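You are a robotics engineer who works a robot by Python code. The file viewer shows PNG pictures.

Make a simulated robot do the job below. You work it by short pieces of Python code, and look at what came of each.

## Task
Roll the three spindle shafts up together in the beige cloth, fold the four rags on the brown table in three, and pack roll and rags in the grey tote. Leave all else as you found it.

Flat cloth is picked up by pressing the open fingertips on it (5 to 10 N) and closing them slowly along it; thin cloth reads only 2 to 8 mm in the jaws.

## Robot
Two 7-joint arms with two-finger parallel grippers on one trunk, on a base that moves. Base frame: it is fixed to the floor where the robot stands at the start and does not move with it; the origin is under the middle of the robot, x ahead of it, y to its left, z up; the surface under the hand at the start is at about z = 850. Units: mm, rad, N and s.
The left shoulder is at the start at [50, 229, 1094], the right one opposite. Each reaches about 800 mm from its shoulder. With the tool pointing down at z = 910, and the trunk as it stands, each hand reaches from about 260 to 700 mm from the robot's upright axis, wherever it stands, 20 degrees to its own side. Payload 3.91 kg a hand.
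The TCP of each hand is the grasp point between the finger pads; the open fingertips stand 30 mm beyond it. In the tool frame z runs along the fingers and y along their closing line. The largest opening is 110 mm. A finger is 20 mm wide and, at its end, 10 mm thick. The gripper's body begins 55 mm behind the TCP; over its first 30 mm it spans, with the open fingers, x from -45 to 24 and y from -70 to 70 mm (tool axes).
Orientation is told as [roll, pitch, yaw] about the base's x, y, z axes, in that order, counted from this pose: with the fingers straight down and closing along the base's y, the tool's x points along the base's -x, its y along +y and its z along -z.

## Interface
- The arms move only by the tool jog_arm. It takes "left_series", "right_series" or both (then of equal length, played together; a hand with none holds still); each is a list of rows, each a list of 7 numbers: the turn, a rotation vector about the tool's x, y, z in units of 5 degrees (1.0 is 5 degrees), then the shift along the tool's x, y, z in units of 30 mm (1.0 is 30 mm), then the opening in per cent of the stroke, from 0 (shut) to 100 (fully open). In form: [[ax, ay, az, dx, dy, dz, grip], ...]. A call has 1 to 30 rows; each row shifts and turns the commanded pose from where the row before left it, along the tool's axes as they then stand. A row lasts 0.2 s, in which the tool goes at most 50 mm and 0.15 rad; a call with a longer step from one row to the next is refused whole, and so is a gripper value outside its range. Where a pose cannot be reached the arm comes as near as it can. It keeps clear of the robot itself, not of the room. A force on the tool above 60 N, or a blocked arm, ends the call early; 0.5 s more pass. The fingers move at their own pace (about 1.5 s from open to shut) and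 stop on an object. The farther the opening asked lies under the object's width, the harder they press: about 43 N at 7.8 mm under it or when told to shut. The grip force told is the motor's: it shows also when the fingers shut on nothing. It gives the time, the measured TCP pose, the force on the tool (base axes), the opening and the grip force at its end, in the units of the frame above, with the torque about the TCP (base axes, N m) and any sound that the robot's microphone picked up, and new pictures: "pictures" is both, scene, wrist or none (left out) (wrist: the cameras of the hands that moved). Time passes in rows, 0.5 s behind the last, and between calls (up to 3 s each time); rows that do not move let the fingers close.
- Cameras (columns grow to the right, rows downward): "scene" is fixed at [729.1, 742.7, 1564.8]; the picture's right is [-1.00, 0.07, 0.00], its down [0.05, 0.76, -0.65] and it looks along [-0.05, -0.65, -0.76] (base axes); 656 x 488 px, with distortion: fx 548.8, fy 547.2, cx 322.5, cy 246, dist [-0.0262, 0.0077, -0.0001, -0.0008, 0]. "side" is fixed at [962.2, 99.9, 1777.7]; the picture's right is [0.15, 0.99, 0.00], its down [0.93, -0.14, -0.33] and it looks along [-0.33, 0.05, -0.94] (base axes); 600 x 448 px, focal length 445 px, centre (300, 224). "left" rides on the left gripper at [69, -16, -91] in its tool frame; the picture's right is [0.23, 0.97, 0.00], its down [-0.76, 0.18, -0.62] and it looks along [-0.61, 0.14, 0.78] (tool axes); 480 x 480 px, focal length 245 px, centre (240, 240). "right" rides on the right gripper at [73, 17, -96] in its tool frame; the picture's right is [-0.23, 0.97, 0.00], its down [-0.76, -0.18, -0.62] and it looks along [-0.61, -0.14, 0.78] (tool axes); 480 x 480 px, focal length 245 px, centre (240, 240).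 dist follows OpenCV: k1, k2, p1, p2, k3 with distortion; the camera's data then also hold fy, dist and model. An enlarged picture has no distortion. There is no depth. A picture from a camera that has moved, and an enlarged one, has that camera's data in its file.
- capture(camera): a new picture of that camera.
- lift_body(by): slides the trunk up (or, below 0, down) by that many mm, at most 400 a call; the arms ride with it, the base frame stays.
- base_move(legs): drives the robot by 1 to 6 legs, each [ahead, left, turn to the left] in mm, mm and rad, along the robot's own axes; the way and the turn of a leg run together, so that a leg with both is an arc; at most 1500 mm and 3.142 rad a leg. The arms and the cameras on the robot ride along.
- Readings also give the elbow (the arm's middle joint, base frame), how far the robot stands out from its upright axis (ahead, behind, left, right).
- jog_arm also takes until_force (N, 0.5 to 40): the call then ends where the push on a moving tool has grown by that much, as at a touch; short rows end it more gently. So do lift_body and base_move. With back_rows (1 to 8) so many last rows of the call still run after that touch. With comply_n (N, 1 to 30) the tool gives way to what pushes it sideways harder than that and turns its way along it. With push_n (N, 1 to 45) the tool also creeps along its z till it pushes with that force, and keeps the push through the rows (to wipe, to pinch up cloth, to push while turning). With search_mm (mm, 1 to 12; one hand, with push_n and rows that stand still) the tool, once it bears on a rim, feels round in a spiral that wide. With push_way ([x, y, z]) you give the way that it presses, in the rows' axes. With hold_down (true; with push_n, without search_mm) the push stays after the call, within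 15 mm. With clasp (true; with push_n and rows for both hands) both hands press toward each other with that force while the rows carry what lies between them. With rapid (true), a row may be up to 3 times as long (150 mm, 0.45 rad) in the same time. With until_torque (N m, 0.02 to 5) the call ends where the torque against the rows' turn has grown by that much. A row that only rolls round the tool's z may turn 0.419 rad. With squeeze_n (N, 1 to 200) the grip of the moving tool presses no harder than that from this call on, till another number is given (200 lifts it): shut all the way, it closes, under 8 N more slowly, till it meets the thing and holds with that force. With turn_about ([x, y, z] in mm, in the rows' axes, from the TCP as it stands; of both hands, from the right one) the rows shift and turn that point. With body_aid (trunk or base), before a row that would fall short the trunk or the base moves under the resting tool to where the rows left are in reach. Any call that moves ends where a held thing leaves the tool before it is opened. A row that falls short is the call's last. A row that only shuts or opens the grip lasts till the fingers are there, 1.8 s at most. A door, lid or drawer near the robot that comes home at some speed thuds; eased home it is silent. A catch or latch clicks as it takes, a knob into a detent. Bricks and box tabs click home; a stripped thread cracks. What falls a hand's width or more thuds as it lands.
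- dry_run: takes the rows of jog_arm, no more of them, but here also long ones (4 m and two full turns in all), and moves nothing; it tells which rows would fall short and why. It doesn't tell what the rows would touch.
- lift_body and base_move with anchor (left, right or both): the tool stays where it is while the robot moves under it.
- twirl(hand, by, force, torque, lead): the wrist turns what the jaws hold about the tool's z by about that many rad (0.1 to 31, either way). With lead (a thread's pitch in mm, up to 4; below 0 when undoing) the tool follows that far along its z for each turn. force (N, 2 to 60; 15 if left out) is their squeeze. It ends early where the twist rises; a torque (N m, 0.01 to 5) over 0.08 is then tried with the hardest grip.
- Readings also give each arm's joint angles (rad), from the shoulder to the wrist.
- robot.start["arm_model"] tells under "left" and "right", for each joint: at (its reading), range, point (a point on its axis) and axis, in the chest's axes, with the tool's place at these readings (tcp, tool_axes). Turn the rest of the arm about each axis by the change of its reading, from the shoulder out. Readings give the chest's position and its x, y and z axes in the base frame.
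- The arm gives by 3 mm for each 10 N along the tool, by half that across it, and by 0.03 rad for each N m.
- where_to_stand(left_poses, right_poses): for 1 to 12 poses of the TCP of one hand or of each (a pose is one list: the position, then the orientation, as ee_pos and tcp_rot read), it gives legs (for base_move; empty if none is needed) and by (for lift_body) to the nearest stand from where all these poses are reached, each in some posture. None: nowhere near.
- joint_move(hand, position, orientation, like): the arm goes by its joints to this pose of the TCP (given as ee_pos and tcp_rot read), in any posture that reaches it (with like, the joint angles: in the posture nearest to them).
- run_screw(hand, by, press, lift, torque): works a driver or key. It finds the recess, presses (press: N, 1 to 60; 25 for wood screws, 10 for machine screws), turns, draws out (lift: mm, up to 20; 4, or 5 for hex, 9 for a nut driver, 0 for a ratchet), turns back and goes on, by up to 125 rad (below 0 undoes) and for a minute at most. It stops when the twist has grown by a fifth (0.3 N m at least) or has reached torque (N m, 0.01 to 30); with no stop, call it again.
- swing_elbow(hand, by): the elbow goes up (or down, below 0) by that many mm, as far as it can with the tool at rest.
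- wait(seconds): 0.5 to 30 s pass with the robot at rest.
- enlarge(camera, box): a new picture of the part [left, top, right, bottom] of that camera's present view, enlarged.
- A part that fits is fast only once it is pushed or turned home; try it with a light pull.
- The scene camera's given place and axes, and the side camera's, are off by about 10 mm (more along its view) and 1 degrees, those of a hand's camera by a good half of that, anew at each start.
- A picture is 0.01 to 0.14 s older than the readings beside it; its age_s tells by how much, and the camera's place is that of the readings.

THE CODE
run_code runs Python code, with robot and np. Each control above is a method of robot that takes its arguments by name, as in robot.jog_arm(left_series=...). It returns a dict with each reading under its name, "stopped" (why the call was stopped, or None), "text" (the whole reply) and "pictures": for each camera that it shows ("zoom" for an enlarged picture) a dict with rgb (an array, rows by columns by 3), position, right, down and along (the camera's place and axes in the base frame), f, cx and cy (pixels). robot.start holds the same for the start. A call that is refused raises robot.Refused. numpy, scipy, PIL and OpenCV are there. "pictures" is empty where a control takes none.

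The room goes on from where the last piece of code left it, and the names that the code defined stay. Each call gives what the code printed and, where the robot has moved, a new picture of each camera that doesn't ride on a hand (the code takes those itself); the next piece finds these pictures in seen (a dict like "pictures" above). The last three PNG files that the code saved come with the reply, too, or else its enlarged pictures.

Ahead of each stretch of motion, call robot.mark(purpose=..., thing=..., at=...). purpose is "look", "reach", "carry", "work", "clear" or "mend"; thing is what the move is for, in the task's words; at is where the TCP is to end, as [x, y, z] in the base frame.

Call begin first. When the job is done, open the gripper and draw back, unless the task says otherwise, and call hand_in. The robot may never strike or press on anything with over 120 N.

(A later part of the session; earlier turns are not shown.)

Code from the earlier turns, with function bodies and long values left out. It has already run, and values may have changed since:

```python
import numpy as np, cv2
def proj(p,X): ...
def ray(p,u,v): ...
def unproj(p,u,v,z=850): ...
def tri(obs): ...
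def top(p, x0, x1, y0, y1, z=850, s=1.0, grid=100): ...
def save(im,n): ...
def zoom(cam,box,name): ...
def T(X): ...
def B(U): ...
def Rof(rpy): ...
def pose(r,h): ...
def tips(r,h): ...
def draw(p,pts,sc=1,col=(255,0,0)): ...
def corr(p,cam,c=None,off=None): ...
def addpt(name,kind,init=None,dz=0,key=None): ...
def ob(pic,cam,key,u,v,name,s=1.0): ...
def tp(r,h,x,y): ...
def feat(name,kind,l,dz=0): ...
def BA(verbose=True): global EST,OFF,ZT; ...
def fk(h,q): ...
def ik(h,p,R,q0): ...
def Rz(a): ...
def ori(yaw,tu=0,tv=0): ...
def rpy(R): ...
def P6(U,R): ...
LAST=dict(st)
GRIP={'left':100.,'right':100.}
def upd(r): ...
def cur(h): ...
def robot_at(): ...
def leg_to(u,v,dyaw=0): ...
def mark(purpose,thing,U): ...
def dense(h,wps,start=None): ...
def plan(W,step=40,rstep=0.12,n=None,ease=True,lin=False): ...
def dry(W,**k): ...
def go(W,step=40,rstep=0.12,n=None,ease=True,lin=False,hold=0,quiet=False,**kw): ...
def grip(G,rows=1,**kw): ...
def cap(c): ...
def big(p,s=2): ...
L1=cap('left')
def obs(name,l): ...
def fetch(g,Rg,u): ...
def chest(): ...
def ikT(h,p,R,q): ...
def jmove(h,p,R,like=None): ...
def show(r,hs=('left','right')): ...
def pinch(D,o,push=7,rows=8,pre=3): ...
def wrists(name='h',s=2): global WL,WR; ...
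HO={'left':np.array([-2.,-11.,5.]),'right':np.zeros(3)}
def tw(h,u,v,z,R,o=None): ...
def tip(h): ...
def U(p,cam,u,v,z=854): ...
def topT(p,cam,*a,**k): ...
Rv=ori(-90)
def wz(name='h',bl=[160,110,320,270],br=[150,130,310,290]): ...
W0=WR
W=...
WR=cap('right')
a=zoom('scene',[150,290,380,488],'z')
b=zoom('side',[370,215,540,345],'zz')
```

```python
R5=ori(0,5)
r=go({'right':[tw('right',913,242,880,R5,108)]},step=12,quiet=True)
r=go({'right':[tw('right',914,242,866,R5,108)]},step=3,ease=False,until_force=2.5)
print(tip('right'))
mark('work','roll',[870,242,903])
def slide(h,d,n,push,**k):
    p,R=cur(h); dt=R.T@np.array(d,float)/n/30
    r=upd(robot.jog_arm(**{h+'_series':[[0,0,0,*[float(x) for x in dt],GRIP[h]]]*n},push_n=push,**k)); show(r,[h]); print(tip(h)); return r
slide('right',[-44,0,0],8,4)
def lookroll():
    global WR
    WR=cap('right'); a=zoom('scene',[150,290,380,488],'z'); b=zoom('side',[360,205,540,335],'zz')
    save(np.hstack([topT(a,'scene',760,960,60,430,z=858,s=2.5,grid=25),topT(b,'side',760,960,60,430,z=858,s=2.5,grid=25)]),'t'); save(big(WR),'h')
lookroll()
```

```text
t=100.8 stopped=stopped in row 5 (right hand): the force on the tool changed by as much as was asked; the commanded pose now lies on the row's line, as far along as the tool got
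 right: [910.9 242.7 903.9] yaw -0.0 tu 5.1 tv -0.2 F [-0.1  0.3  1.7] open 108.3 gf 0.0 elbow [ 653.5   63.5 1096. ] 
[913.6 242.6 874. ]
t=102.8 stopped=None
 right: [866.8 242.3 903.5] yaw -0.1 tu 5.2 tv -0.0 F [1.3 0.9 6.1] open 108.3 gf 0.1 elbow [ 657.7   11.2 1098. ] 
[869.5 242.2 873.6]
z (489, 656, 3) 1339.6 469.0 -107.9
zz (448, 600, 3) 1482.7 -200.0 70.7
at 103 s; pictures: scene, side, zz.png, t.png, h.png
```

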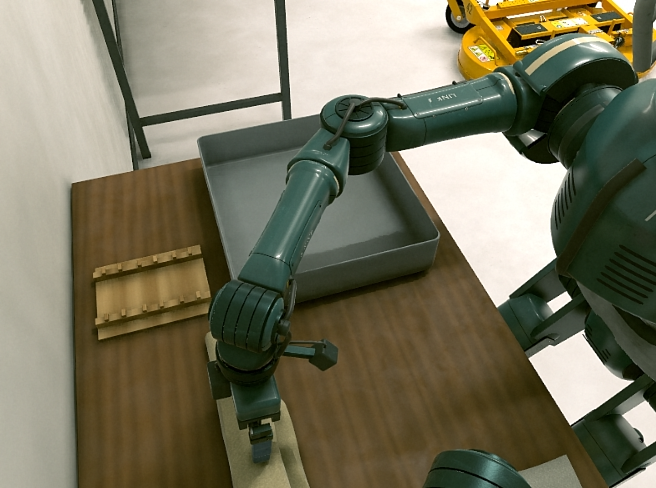

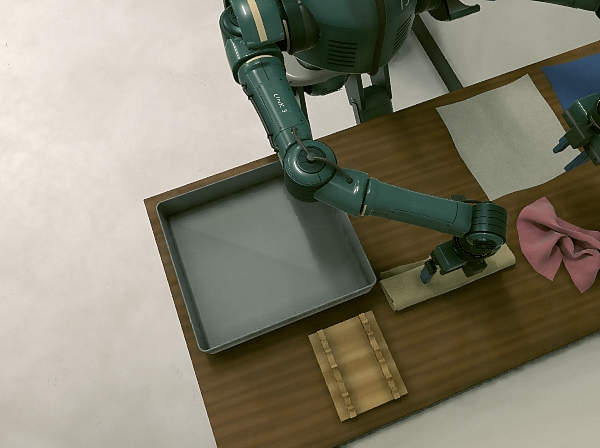

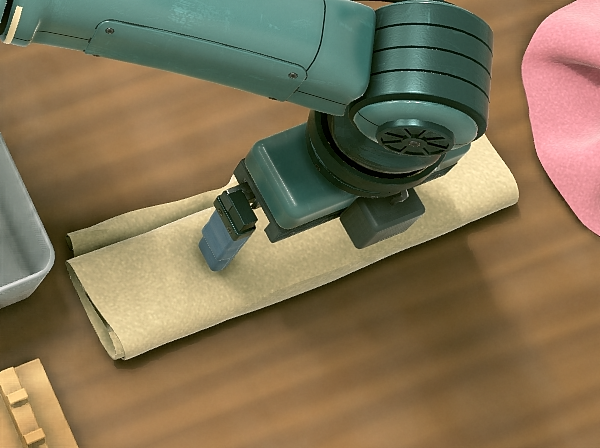

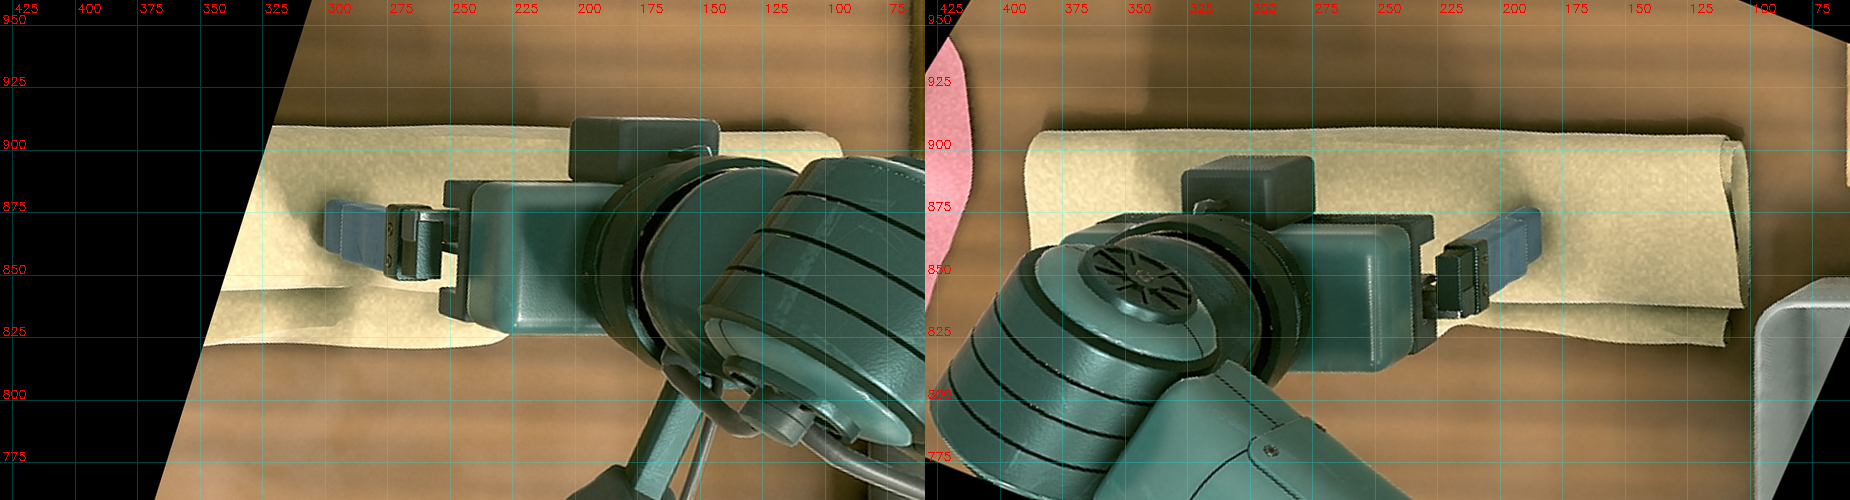

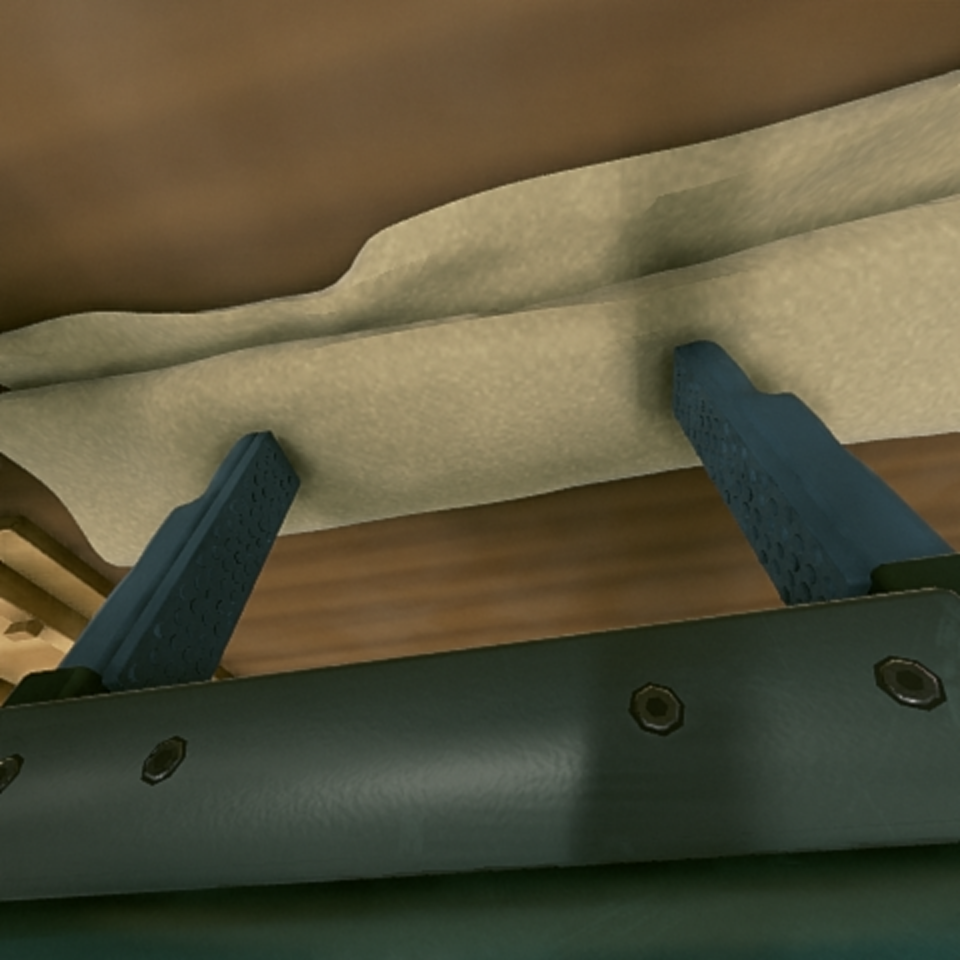

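```python
slide('right',[-28,0,0],5,4)
r=go({'right':[tw('right',843,242,886,R5),tw('right',862,242,892,R5),tw('right',879,242,880,R5)]},step=14,quiet=True)
r=go({'right':[tw('right',880,242,866,R5,108)]},step=3,ease=False,until_force=2.5)
slide('right',[-74,0,0],12,4)
lookroll()
```

```text
t=104.3 stopped=None
 right: [838.7 242.5 901.6] yaw -0.1 tu 5.1 tv -0.0 F [ 1.3 -0.1  2.7] open 108.3 gf 0.0 elbow [ 658.1   -9.4 1098.9] 
[841.4 242.5 871.7]
t=107.7 stopped=stopped in row 4 (right hand): the force on the tool changed by as much as was asked; the commanded pose now lies on the row's line, as far along as the tool got
 right: [877.  241.4 903.4] yaw 0.0 tu 4.9 tv 0.0 F [ 0.2 -0.1  1.3] open 108.3 gf 0.0 elbow [ 657.7   20.6 1098.2] 
t=110.5 stopped=None
 right: [803.9 241.7 903.1] yaw 0.3 tu 5.4 tv -0.5 F [1.2 1.5 4. ] open 108.0 gf 0.1 elbow [ 656.   -27.4 1101.1] 
[806.7 241.4 873.2]
z (489, 656, 3) 1339.6 469.0 -107.9
zz (448, 600, 3) 1482.7 -200.0 70.7
at 111 s; pictures: scene, side, zz.png, t.png, h.png
```

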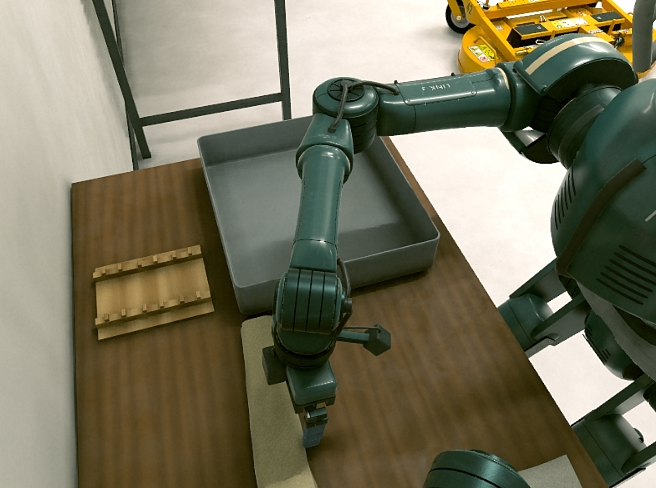

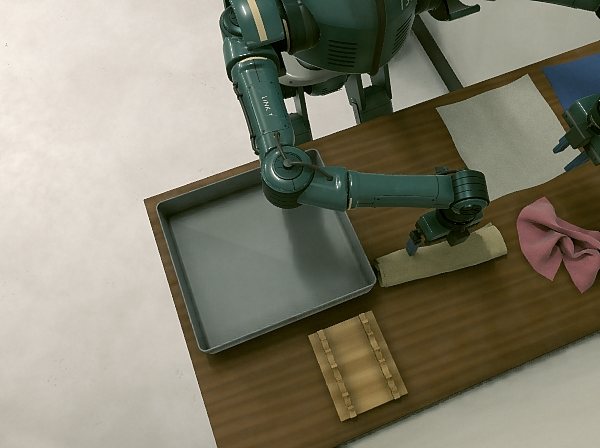

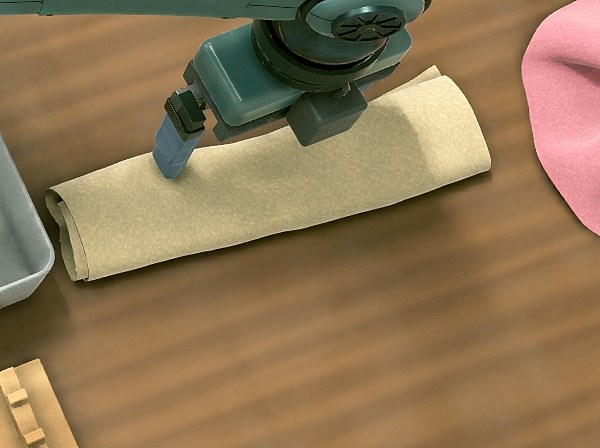

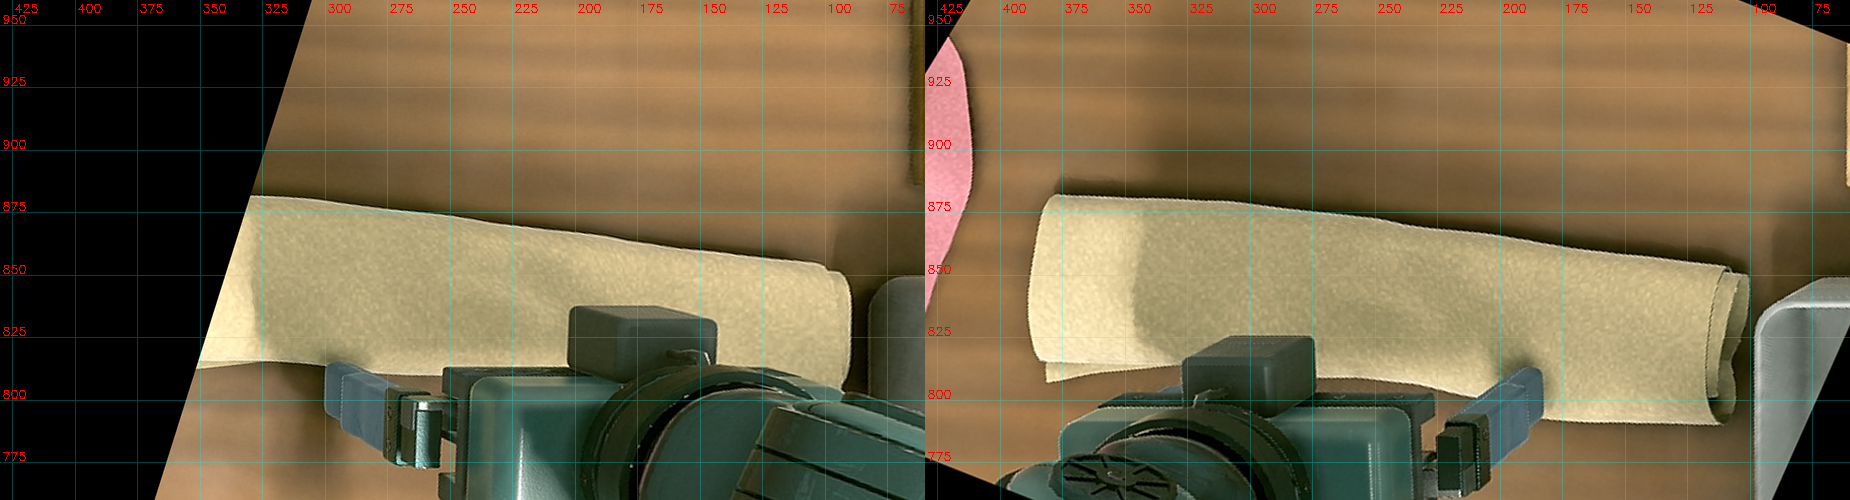

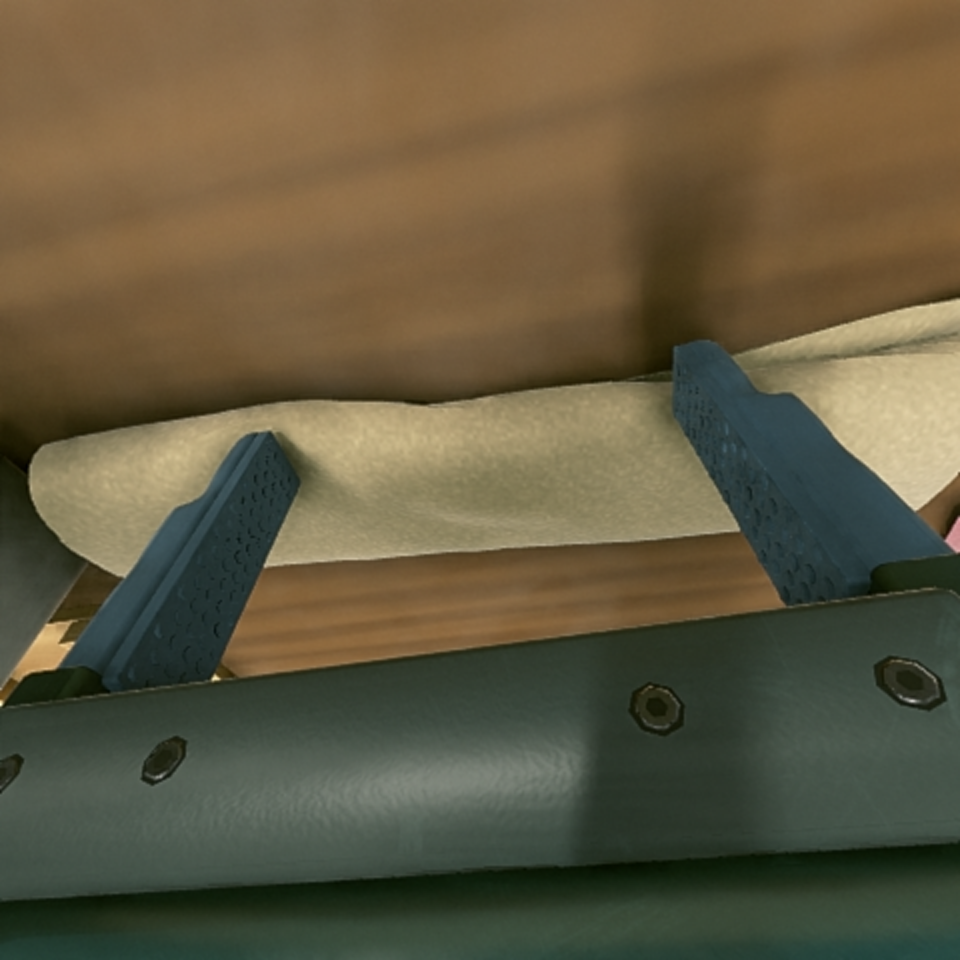

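```python
WL=cap('left'); b=zoom('side',[495,180,600,310],'zz')
c1=robot.enlarge(camera='left',box=[220,70,460,260])['pictures']['zoom']; save(big(c1),'h')
save(np.hstack([topT(c1,'left',770,1070,380,640,z=855,s=3,grid=25),topT(b,'side',770,1070,380,640,z=855,s=3,grid=25),topT(L1,'left',770,1070,380,640,z=855,s=3,grid=25)[:,:600]]),'t')
```

```text
zz (448, 600, 3) 1532.9 -433.8 151.6
at 111 s; pictures: zz.png, h.png
```

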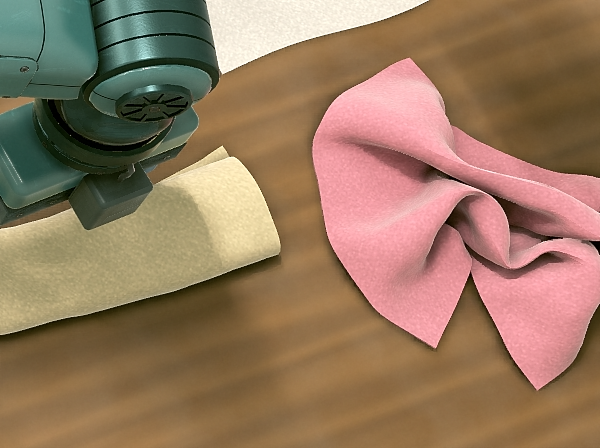

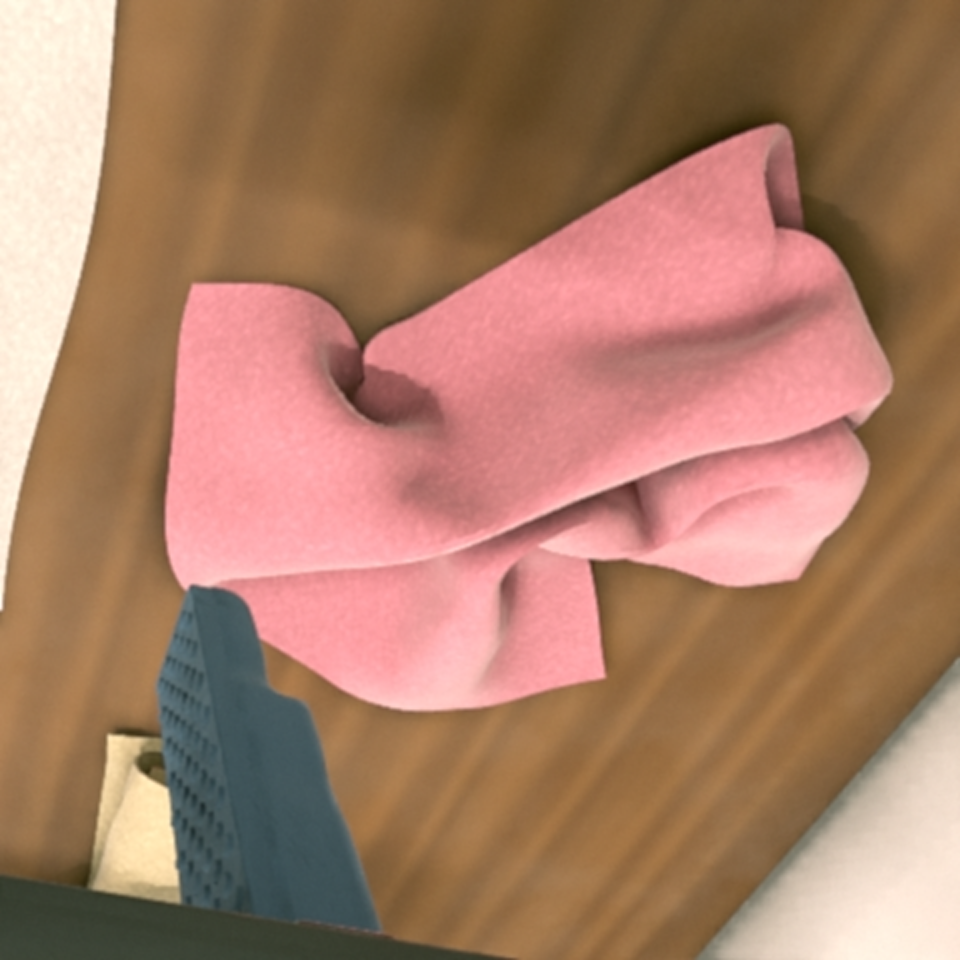

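View /workdir/runs/start0/t.png

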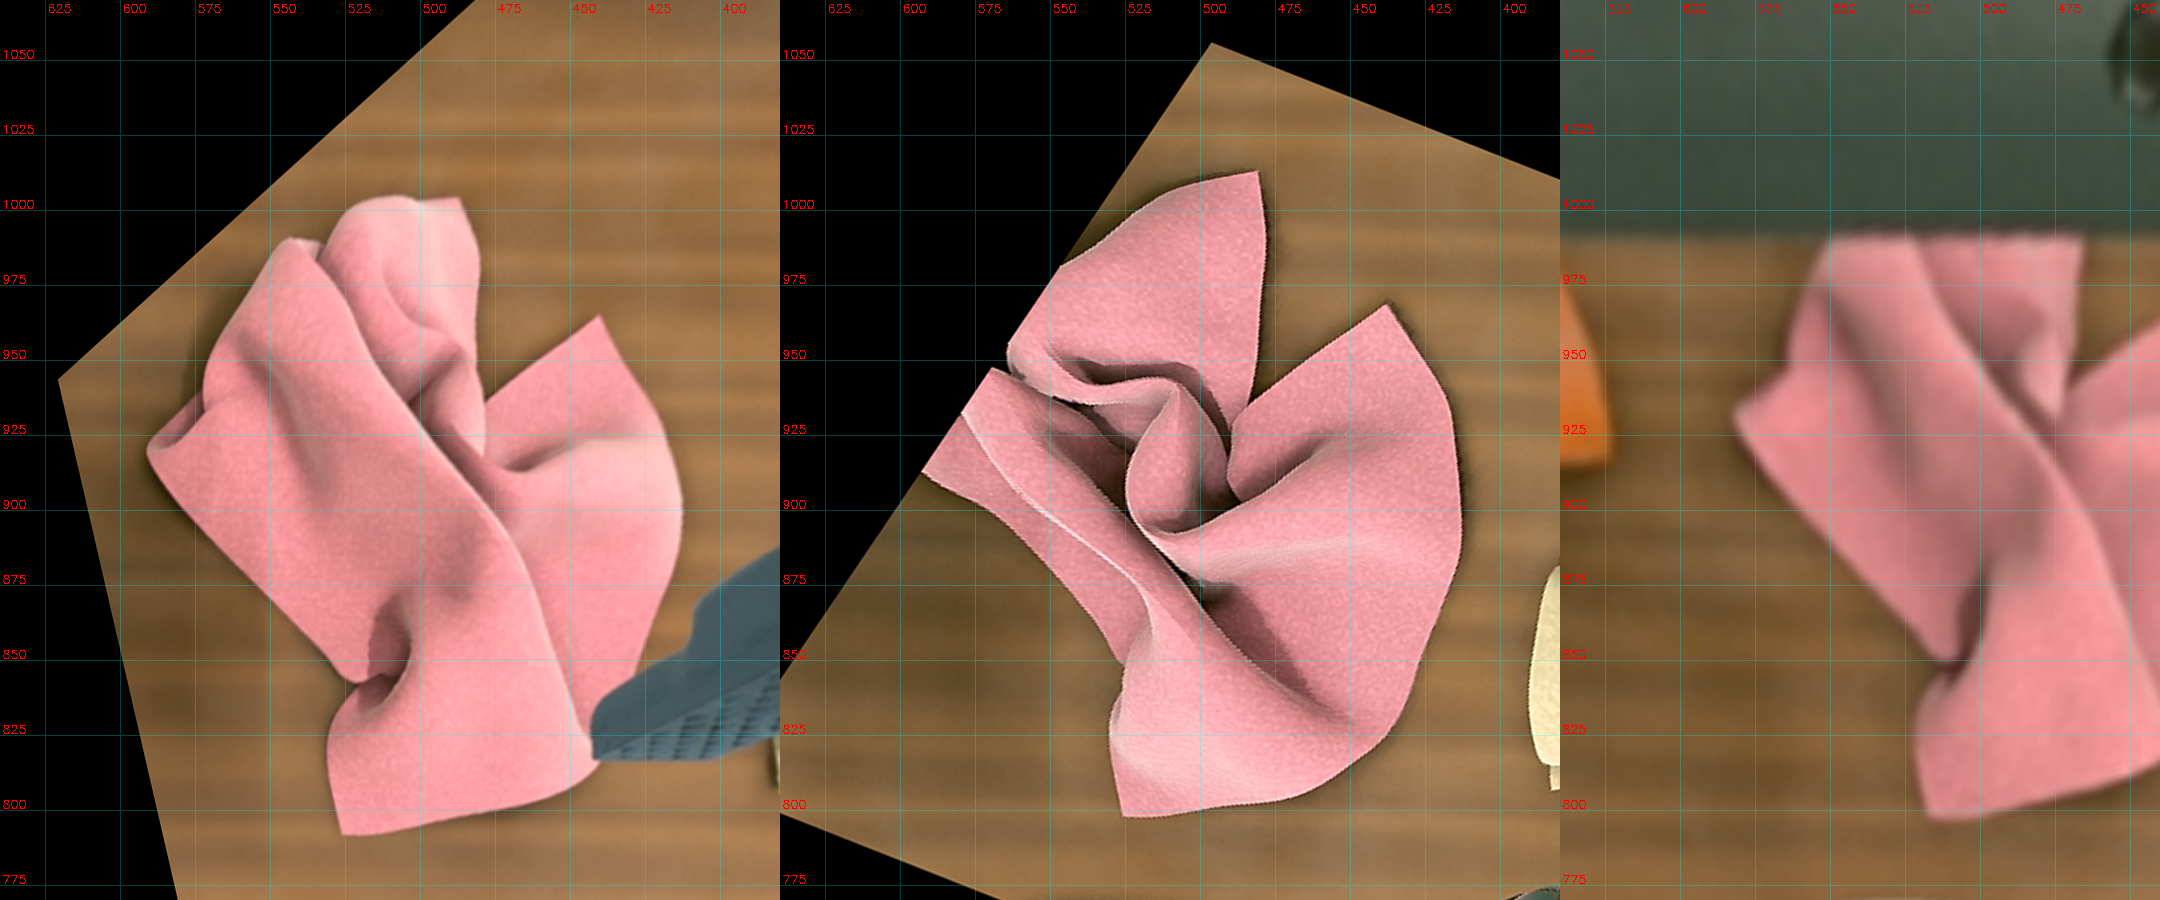

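```python
mark('clear','roll',[850,290,960])
r=go({'right':[tw('right',806,242,895,R5,100),tw('right',845,290,930,ori(5,3),60)]},step=30,quiet=True)
mark('reach','pink rag',[943,436,884])
r=upd(robot.base_move(legs=[leg_to(312,470,12)],anchor='both')); show(r); print(robot_at(),LAST['chest position'])
HO['left']=np.array([1.,-11.,5.])
def gp(e,ang,o=30,out=4):
    """edge point e, outward normal angle (deg): finger centre so that the outer finger's face is `out` beyond the edge"""
    n=np.array([np.cos(np.radians(ang)),np.sin(np.radians(ang))]); return np.array(e,float)-n*(o/2-out),n
cA,nA=gp([799.5,504],183); cB,nB=gp([950,426],-62)
W={'left':[tw('left',*cA,900,ori(-87),30)],'right':[tw('right',*cB,900,ori(28),30)]}
W={'left':[tw('left',cA[0]-10,cA[1],940,ori(-88),30)]+W['left'],'right':[tw('right',920,400,930,ori(22),35)]+W['right']}
dry(W,step=30)
```

```text
t=117.7 stopped=None
 left: [ 769.4  509.3 1023.7] yaw -90.1 tu -0.1 tv 0.1 F [ 0.1  0.3 -0.1] open 31.3 gf 0.1 elbow [ 616.1  759.  1146. ]
 right: [843.6 287.7 958.7] yaw 4.6 tu 2.8 tv 0.3 F [-0.1  0.2  0.5] open 60.2 gf 0.0 elbow [ 644.6   56.4 1112.9] 
(array([313.2, 471.7]), np.float64(11.479889411112318)) [197.6, 529.5, 1097.0]
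9 rows: every row is in reach
at 118 s; pictures: scene, side
```

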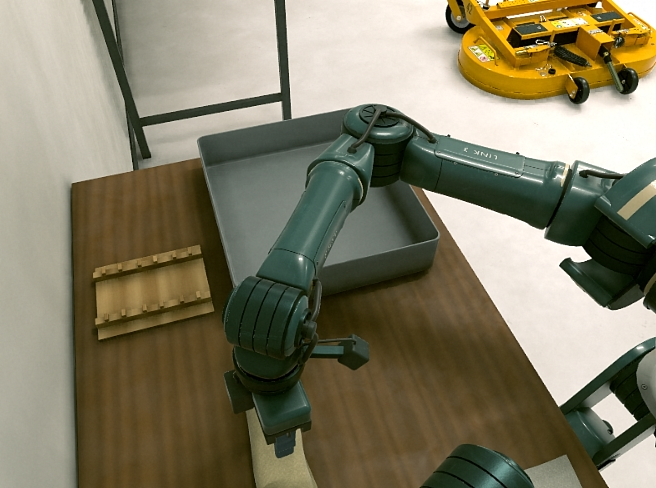

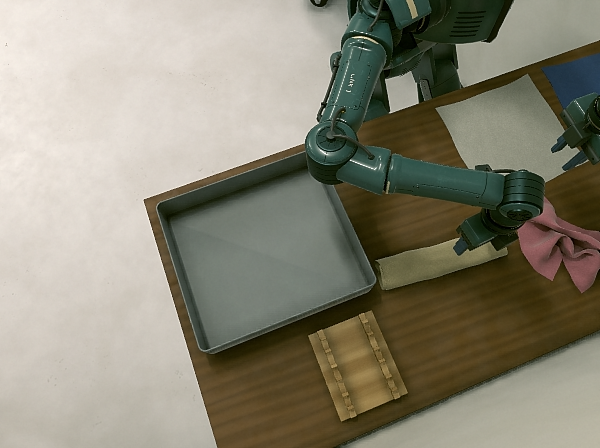

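```python
r=go(W,step=30)
def hover(name='t',half=70,z=854,s=5):
    global WL,WR
    ims=[]
    for h in ('left','right'):
        p=cap(h)
        if h=='left': WL=p
        else: WR=p
        t=tip(h); q=corr(p,h,off=B(HO[h])); c=proj(q,B([t[0],t[1],z]))
        bx=[int(np.clip(c[0]-120,0,240)),int(np.clip(c[1]-150,0,240))]; 
        pz=robot.enlarge(camera=h,box=[bx[0],bx[1],bx[0]+240,bx[1]+240])['pictures']['zoom']
        u0,v0=round(t[0]/10)*10,round(t[1]/10)*10
        im=topT(pz,h,u0-half,u0+half,v0-half,v0+half,z=z,s=s,grid=20)
        R=cur(h)[1]; o=LAST[h+'_opening']/2
        for sg in (-1,1):
            P4=[t+R@np.array([x,sg*y,0]) for x,y in ((10,o),(-10,o),(-10,o+10),(10,o+10))]
            cv2.polylines(im,[np.array([[(v0+half-a[1])*s,(u0+half-a[0])*s] for a in P4]).astype(np.int32)],True,(0,255,0),1)
        ims.append(im); print(h,'tip',t)
    save(np.hstack(ims),name)
hover(); save(np.hstack([big(WL),big(WR)]),'h')
```

```text
t=120.2 stopped=None
 left: [809.6 515.6 924.3] yaw -87.2 tu -0.2 tv -0.0 F [ 0.   0.1 -0.2] open 31.3 gf 0.0 elbow [ 621.8  748.5 1093.2]
 right: [945.2 435.8 929.2] yaw 28.0 tu -0.1 tv -0.1 F [ 0.3 -0.3  0.6] open 31.3 gf 0.1 elbow [ 718.7  238.3 1105.1] 
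left tip [810.5 504.6 899.3]
right tip [945.1 435.8 899.2]
at 120 s; pictures: scene, side, t.png, h.png
```

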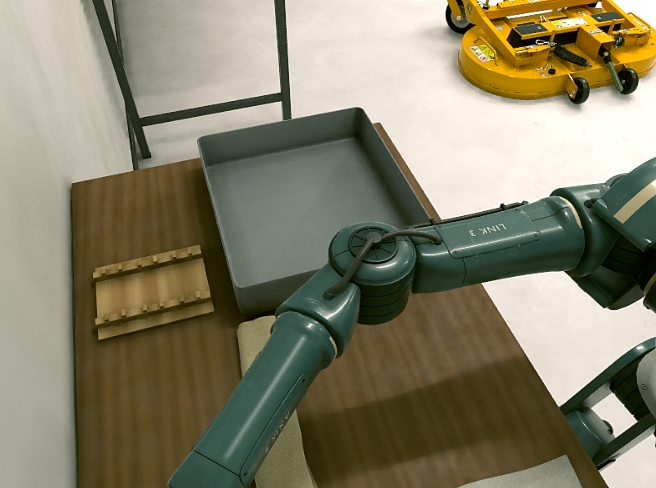

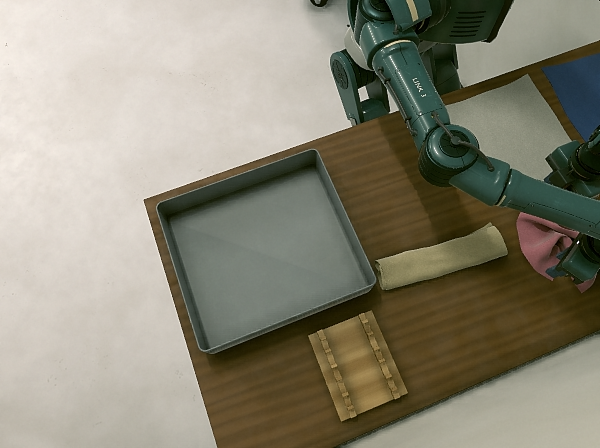

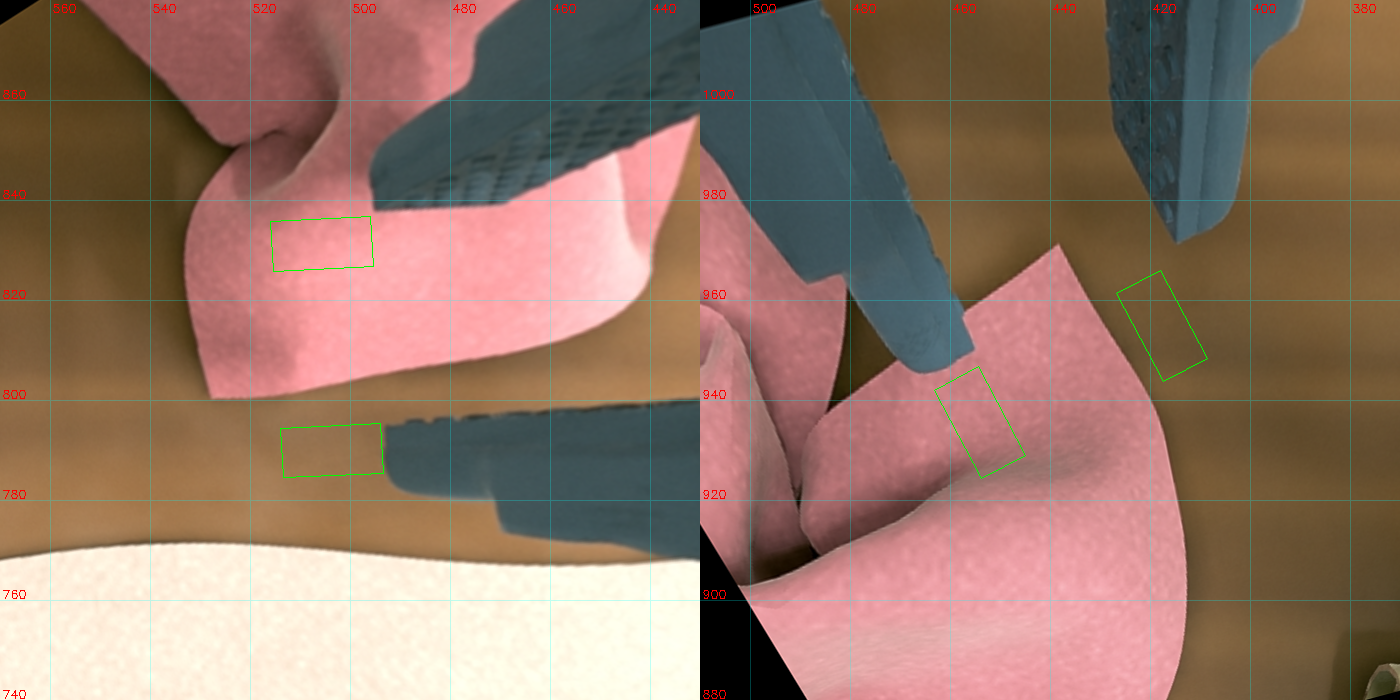

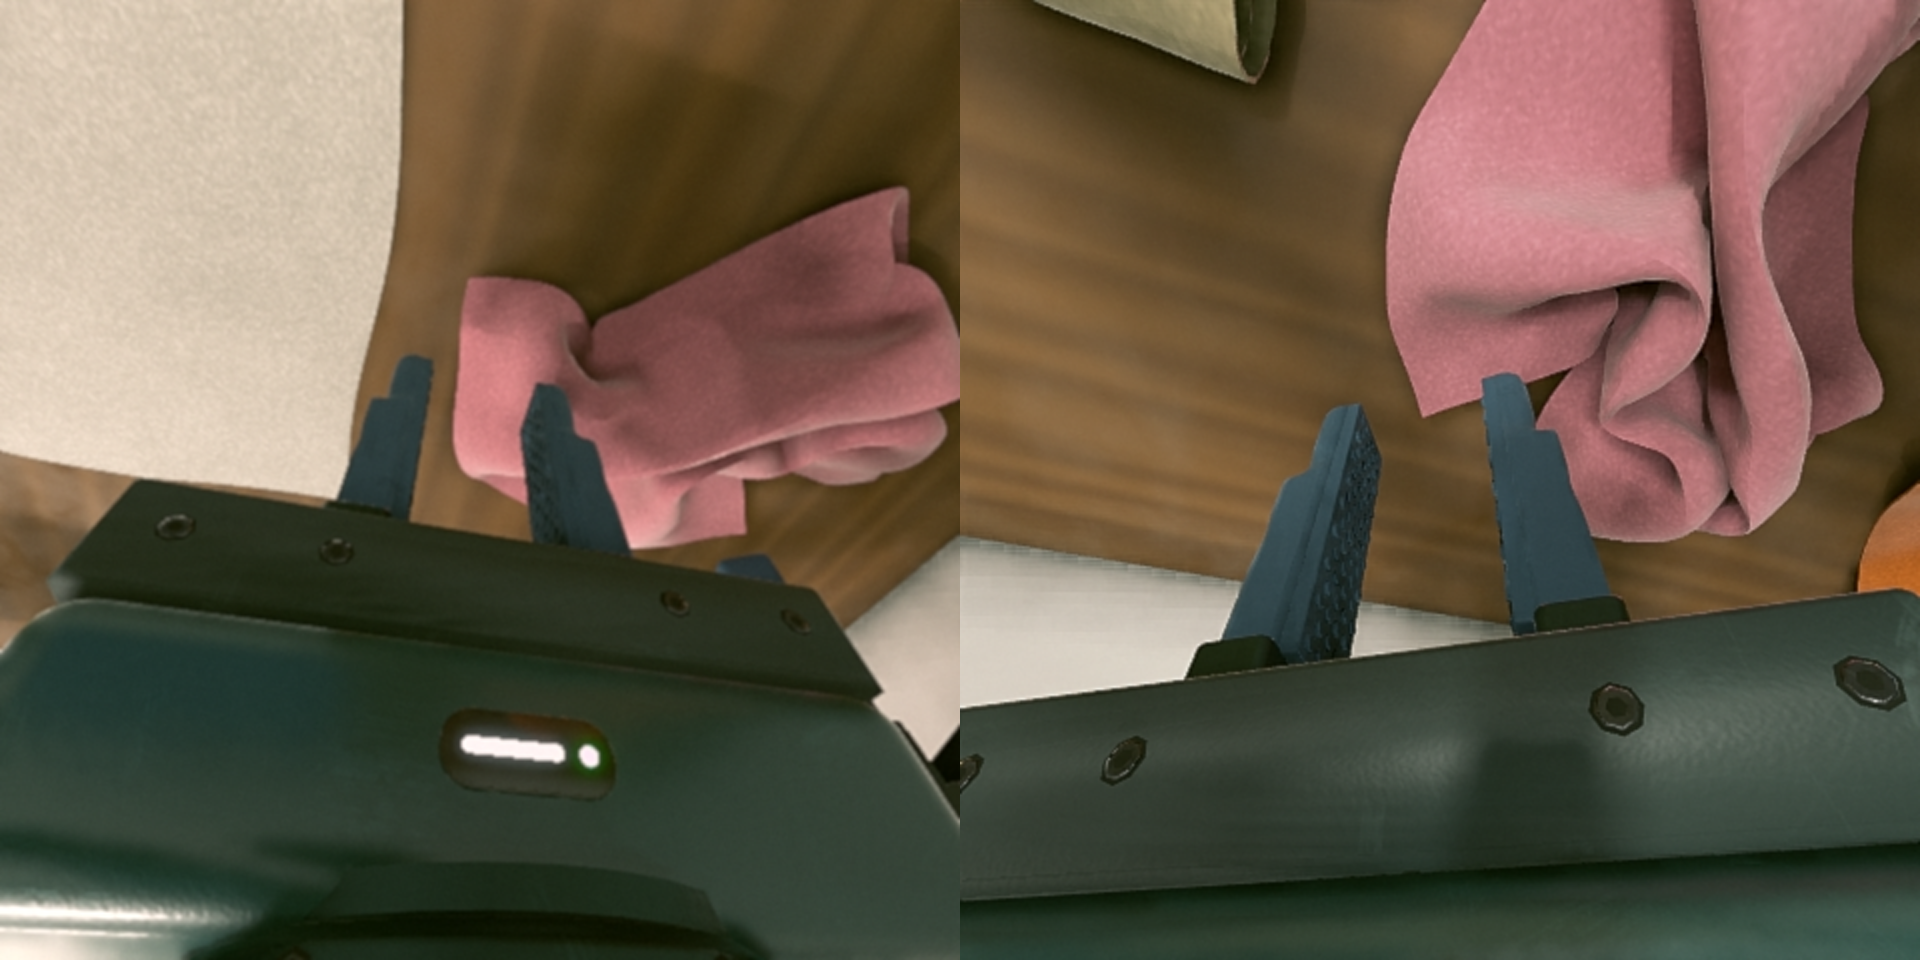

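```python
cA,nA=gp([803.5,506],187,out=6); cB,nB=gp([951.5,426.5],-60,out=4.5)
r=go({'left':[tw('left',*cA,880,ori(-83),30),tw('left',*cA,857,ori(-83),30)],'right':[tw('right',*cB,880,ori(29),30),tw('right',*cB,857,ori(29),30)]},step=18)
mark('work','pink rag',[*cB,884])
r=pinch({'left':[*(-10*nA),0],'right':[*(-10*nB),0]},30,rows=7)
wz(bl=[170,100,310,240])
```

```text
t=121.6 stopped=None
 left: [811.  518.2 882.3] yaw -82.7 tu 0.3 tv 0.0 F [ 0.   0.  -0.1] open 31.3 gf 0.1 elbow [ 620.3  751.1 1073.9]
 right: [945.9 435.8 887.3] yaw 28.8 tu -0.1 tv -0.1 F [0.2 0.1 0.5] open 31.3 gf 0.0 elbow [ 718.9  239.2 1084.1] 
t=124.3 stopped=None
 left: [820.4 518.6 878.4] yaw -82.7 tu 0.3 tv 0.1 F [-1.3  0.6  5.9] open 2.7 gf 17.1 elbow [ 621.5  743.3 1072. ]
 right: [941.2 443.9 884.1] yaw 29.2 tu 0.5 tv 0.3 F [-0.1 -1.   8.5] open 3.0 gf 4.7 elbow [ 719.2  240.4 1082. ]
at 124 s; pictures: scene, side, h.png
```

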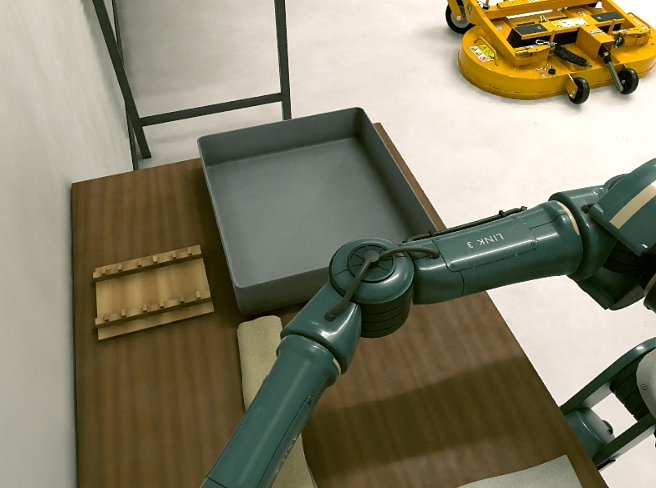

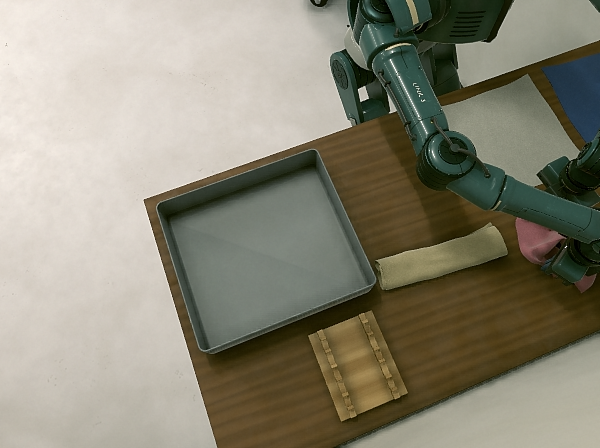

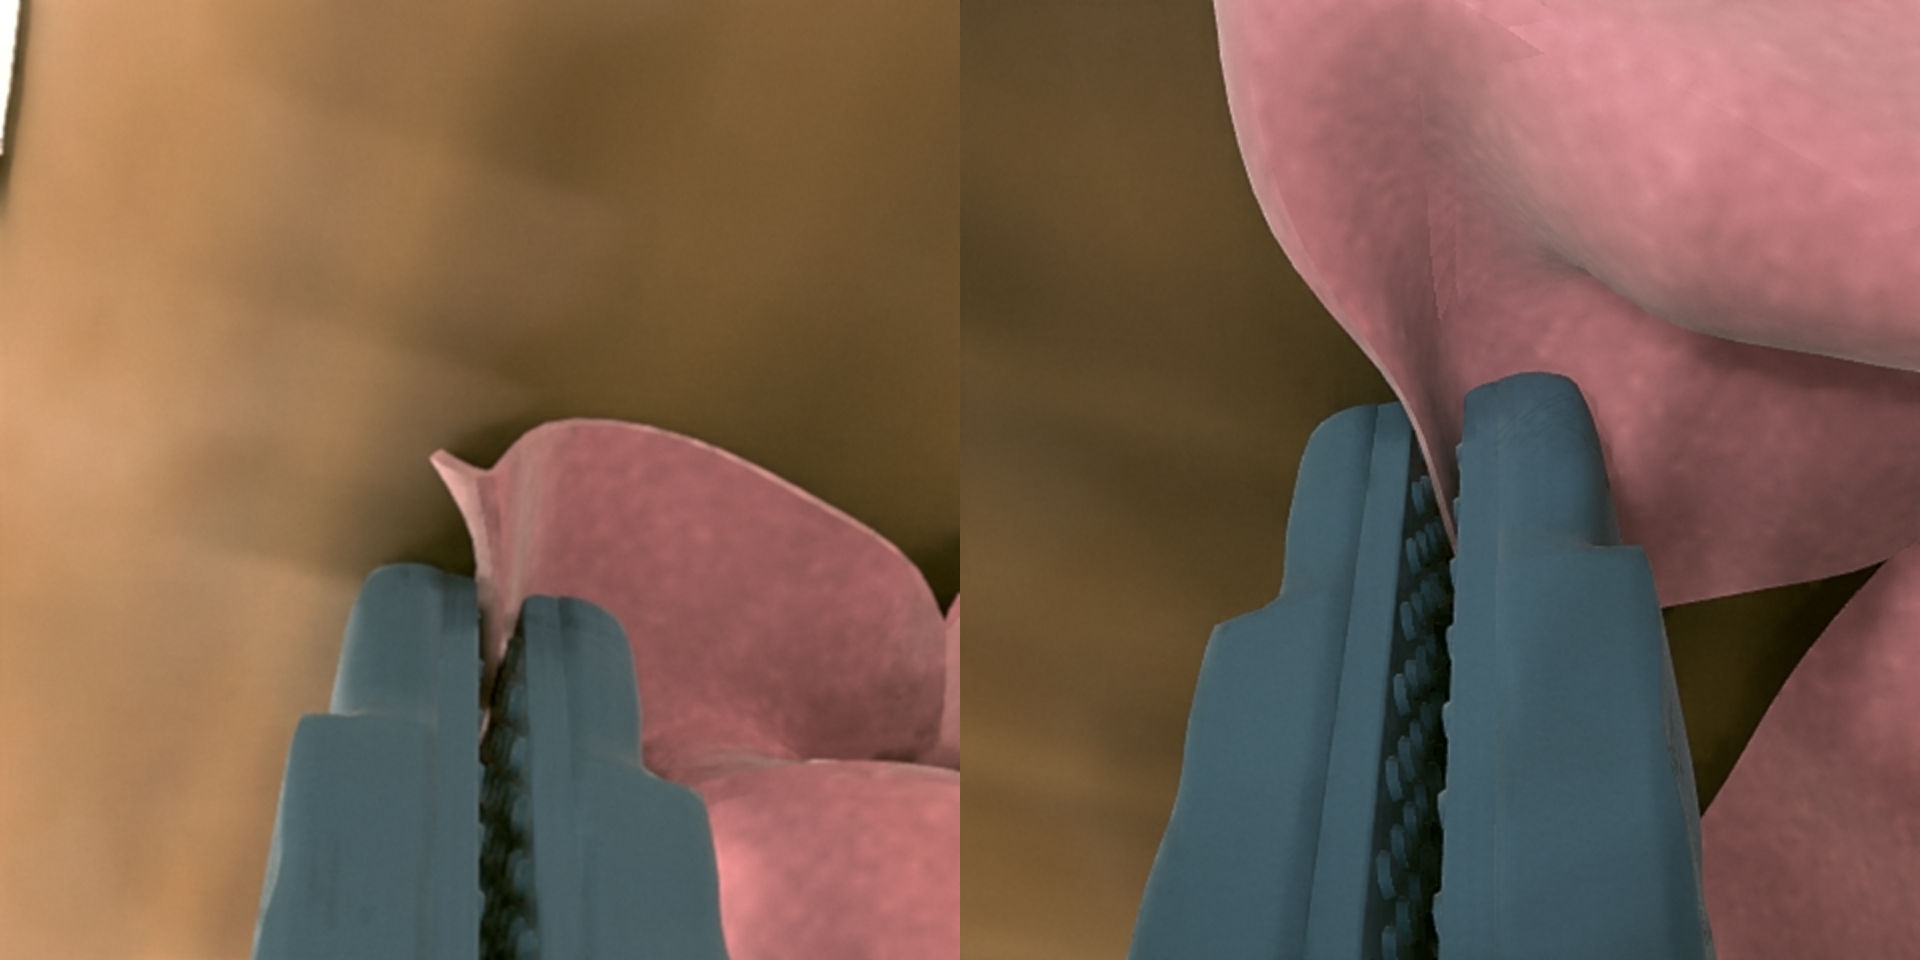

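```python
def chk(ur,vr,zc,h,u,v,z,R,hd=0):
    A=Rz(np.radians(hd)); p=tw(h,u,v,z,R)[0]
    q,e,el=ik(h,A.T@(p-[ur,vr,zc]),A.T@R,np.array(LAST[h+'_joint angles'])); return round(e,1),q.round(2).tolist(),A@el+[ur,vr,zc]
for zc in (1097,1190):
    for (u,z,tu) in [(600,1130,0),(640,1130,15),(790,930,0),(690,862,50),(690,862,60),(592,855,0),(755,865,-30),(755,865,-45)]:
        print(zc,(u,z,tu),chk(245,245,zc,'right',u,136,z,ori(-90,tu)),chk(245,245,zc,'left',u,354,z,ori(-90,tu))[0])
```

```text
1097 (600, 1130, 0) (np.float64(0.0), [2.42, 0.57, -1.77, 1.78, -0.82, 1.7, -0.38], array([ 477.7, -133.9, 1298.6])) 0.0
1097 (640, 1130, 15) (np.float64(0.0), [2.28, 0.6, -1.57, 1.86, -1.15, 1.7, -0.29], array([ 498.2, -143.2, 1269.8])) 0.0
1097 (790, 930, 0) (np.float64(0.0), [1.66, 0.39, -1.54, 1.29, -1.51, 1.66, -0.68], array([ 587.7,  -84.8, 1123.2])) 0.0
1097 (690, 862, 50) (np.float64(0.0), [1.24, 0.68, -1.63, 2.35, -2.81, 1.64, 0.07], array([ 533.6, -164.4, 1013.2])) 0.0
1097 (690, 862, 60) (np.float64(0.1), [1.85, 0.36, -2.38, 2.37, -2.81, 1.55, 0.79], array([ 582.8,  -79.2, 1164.9])) 0.0
1097 (592, 855, 0) (np.float64(0.0), [1.43, 0.67, -1.5, 2.17, -1.67, 1.62, -0.08], array([ 547.8, -161.2, 1062.2])) 0.0
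1097 (755, 865, -30) (np.float64(0.0), [1.51, 0.15, -1.61, 0.73, -1.28, 1.93, -0.95], array([ 603.9,  -11.4, 1078. ])) 0.0
1097 (755, 865, -45) (np.float64(26.1), [1.64, -0.06, -2.52, 0.46, -0.4, 1.96, -1.22], array([ 604.1,   46.5, 1100.9])) 23.9
1190 (600, 1130, 0) (np.float64(0.0), [2.2, 0.63, -1.74, 1.99, -1.02, 1.56, -0.25], array([ 508.7, -150.5, 1342. ])) 0.0
1190 (640, 1130, 15) (np.float64(0.0), [1.99, 0.65, -1.49, 2.06, -1.38, 1.66, -0.15], array([ 530.6, -156.5, 1296.2])) 0.0
1190 (790, 930, 0) (np.float64(0.0), [1.46, 0.4, -1.52, 1.29, -1.67, 1.55, -0.68], array([ 586.8,  -85.6, 1157.8])) 0.0
1190 (690, 862, 50) (np.float64(0.1), [1.72, 0.28, -2.48, 2.18, -2.81, 1.35, 0.85], array([ 594.9,  -59.2, 1220.1])) 0.0
1190 (690, 862, 60) (np.float64(23.4), [1.69, 0.13, -2.52, 2.15, -2.81, 1.55, 0.98], array([ 603.5,  -14. , 1210.6])) 0.0
1190 (592, 855, 0) (np.float64(0.0), [1.0, 0.64, -1.35, 2.09, -2.03, 1.67, -0.19], array([ 516.4, -154.4, 1054.2])) 0.0
1190 (755, 865, -30) (np.float64(0.0), [1.34, 0.07, -1.58, 0.55, -1.42, 1.83, -1.07], array([ 597.5,   14.4, 1119.2])) 0.0
1190 (755, 865, -45) (np.float64(33.5), [1.37, -0.14, -2.52, 0.16, -0.49, 1.96, -1.32], array([ 591.3,   70.7, 1114.3])) 31.9
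at 124 s; pictures: none, as the robot has not moved
```

```python
W={'left':[tw('left',820,512,900,ori(-83)),tw('left',808,575,1025,ori(-81)),tw('left',778,674,1135,ori(-78.5))],
   'right':[tw('right',934,444,900,ori(20)),tw('right',882,447,1025,ori(-28)),tw('right',820,469,1135,ori(-78.5))]}
dry(W,step=28)
mark('carry','pink rag',W['right'][-1][0])
r=go(W,step=28,hold=2)
wrists(); b=zoom('side',[420,60,600,280],'zz')
```

```text
20 rows: every row is in reach
t=128.9 stopped=None
 left: [ 778.   686.7 1156.4] yaw -78.8 tu 0.1 tv -0.3 F [ 0.5 -1.8 -0.4] open 2.7 gf 17.4 elbow [ 544.7  849.9 1247.1]
 right: [ 822.5  471.2 1161.3] yaw -78.5 tu -0.5 tv -0.3 F [-0.3  1.7  0.5] open 2.2 gf 43.0 elbow [ 670.5  229.2 1262.2] 
zz (448, 600, 3) 905.8 -10.9 334.0
at 130 s; pictures: scene, side, h.png, zz.png
```

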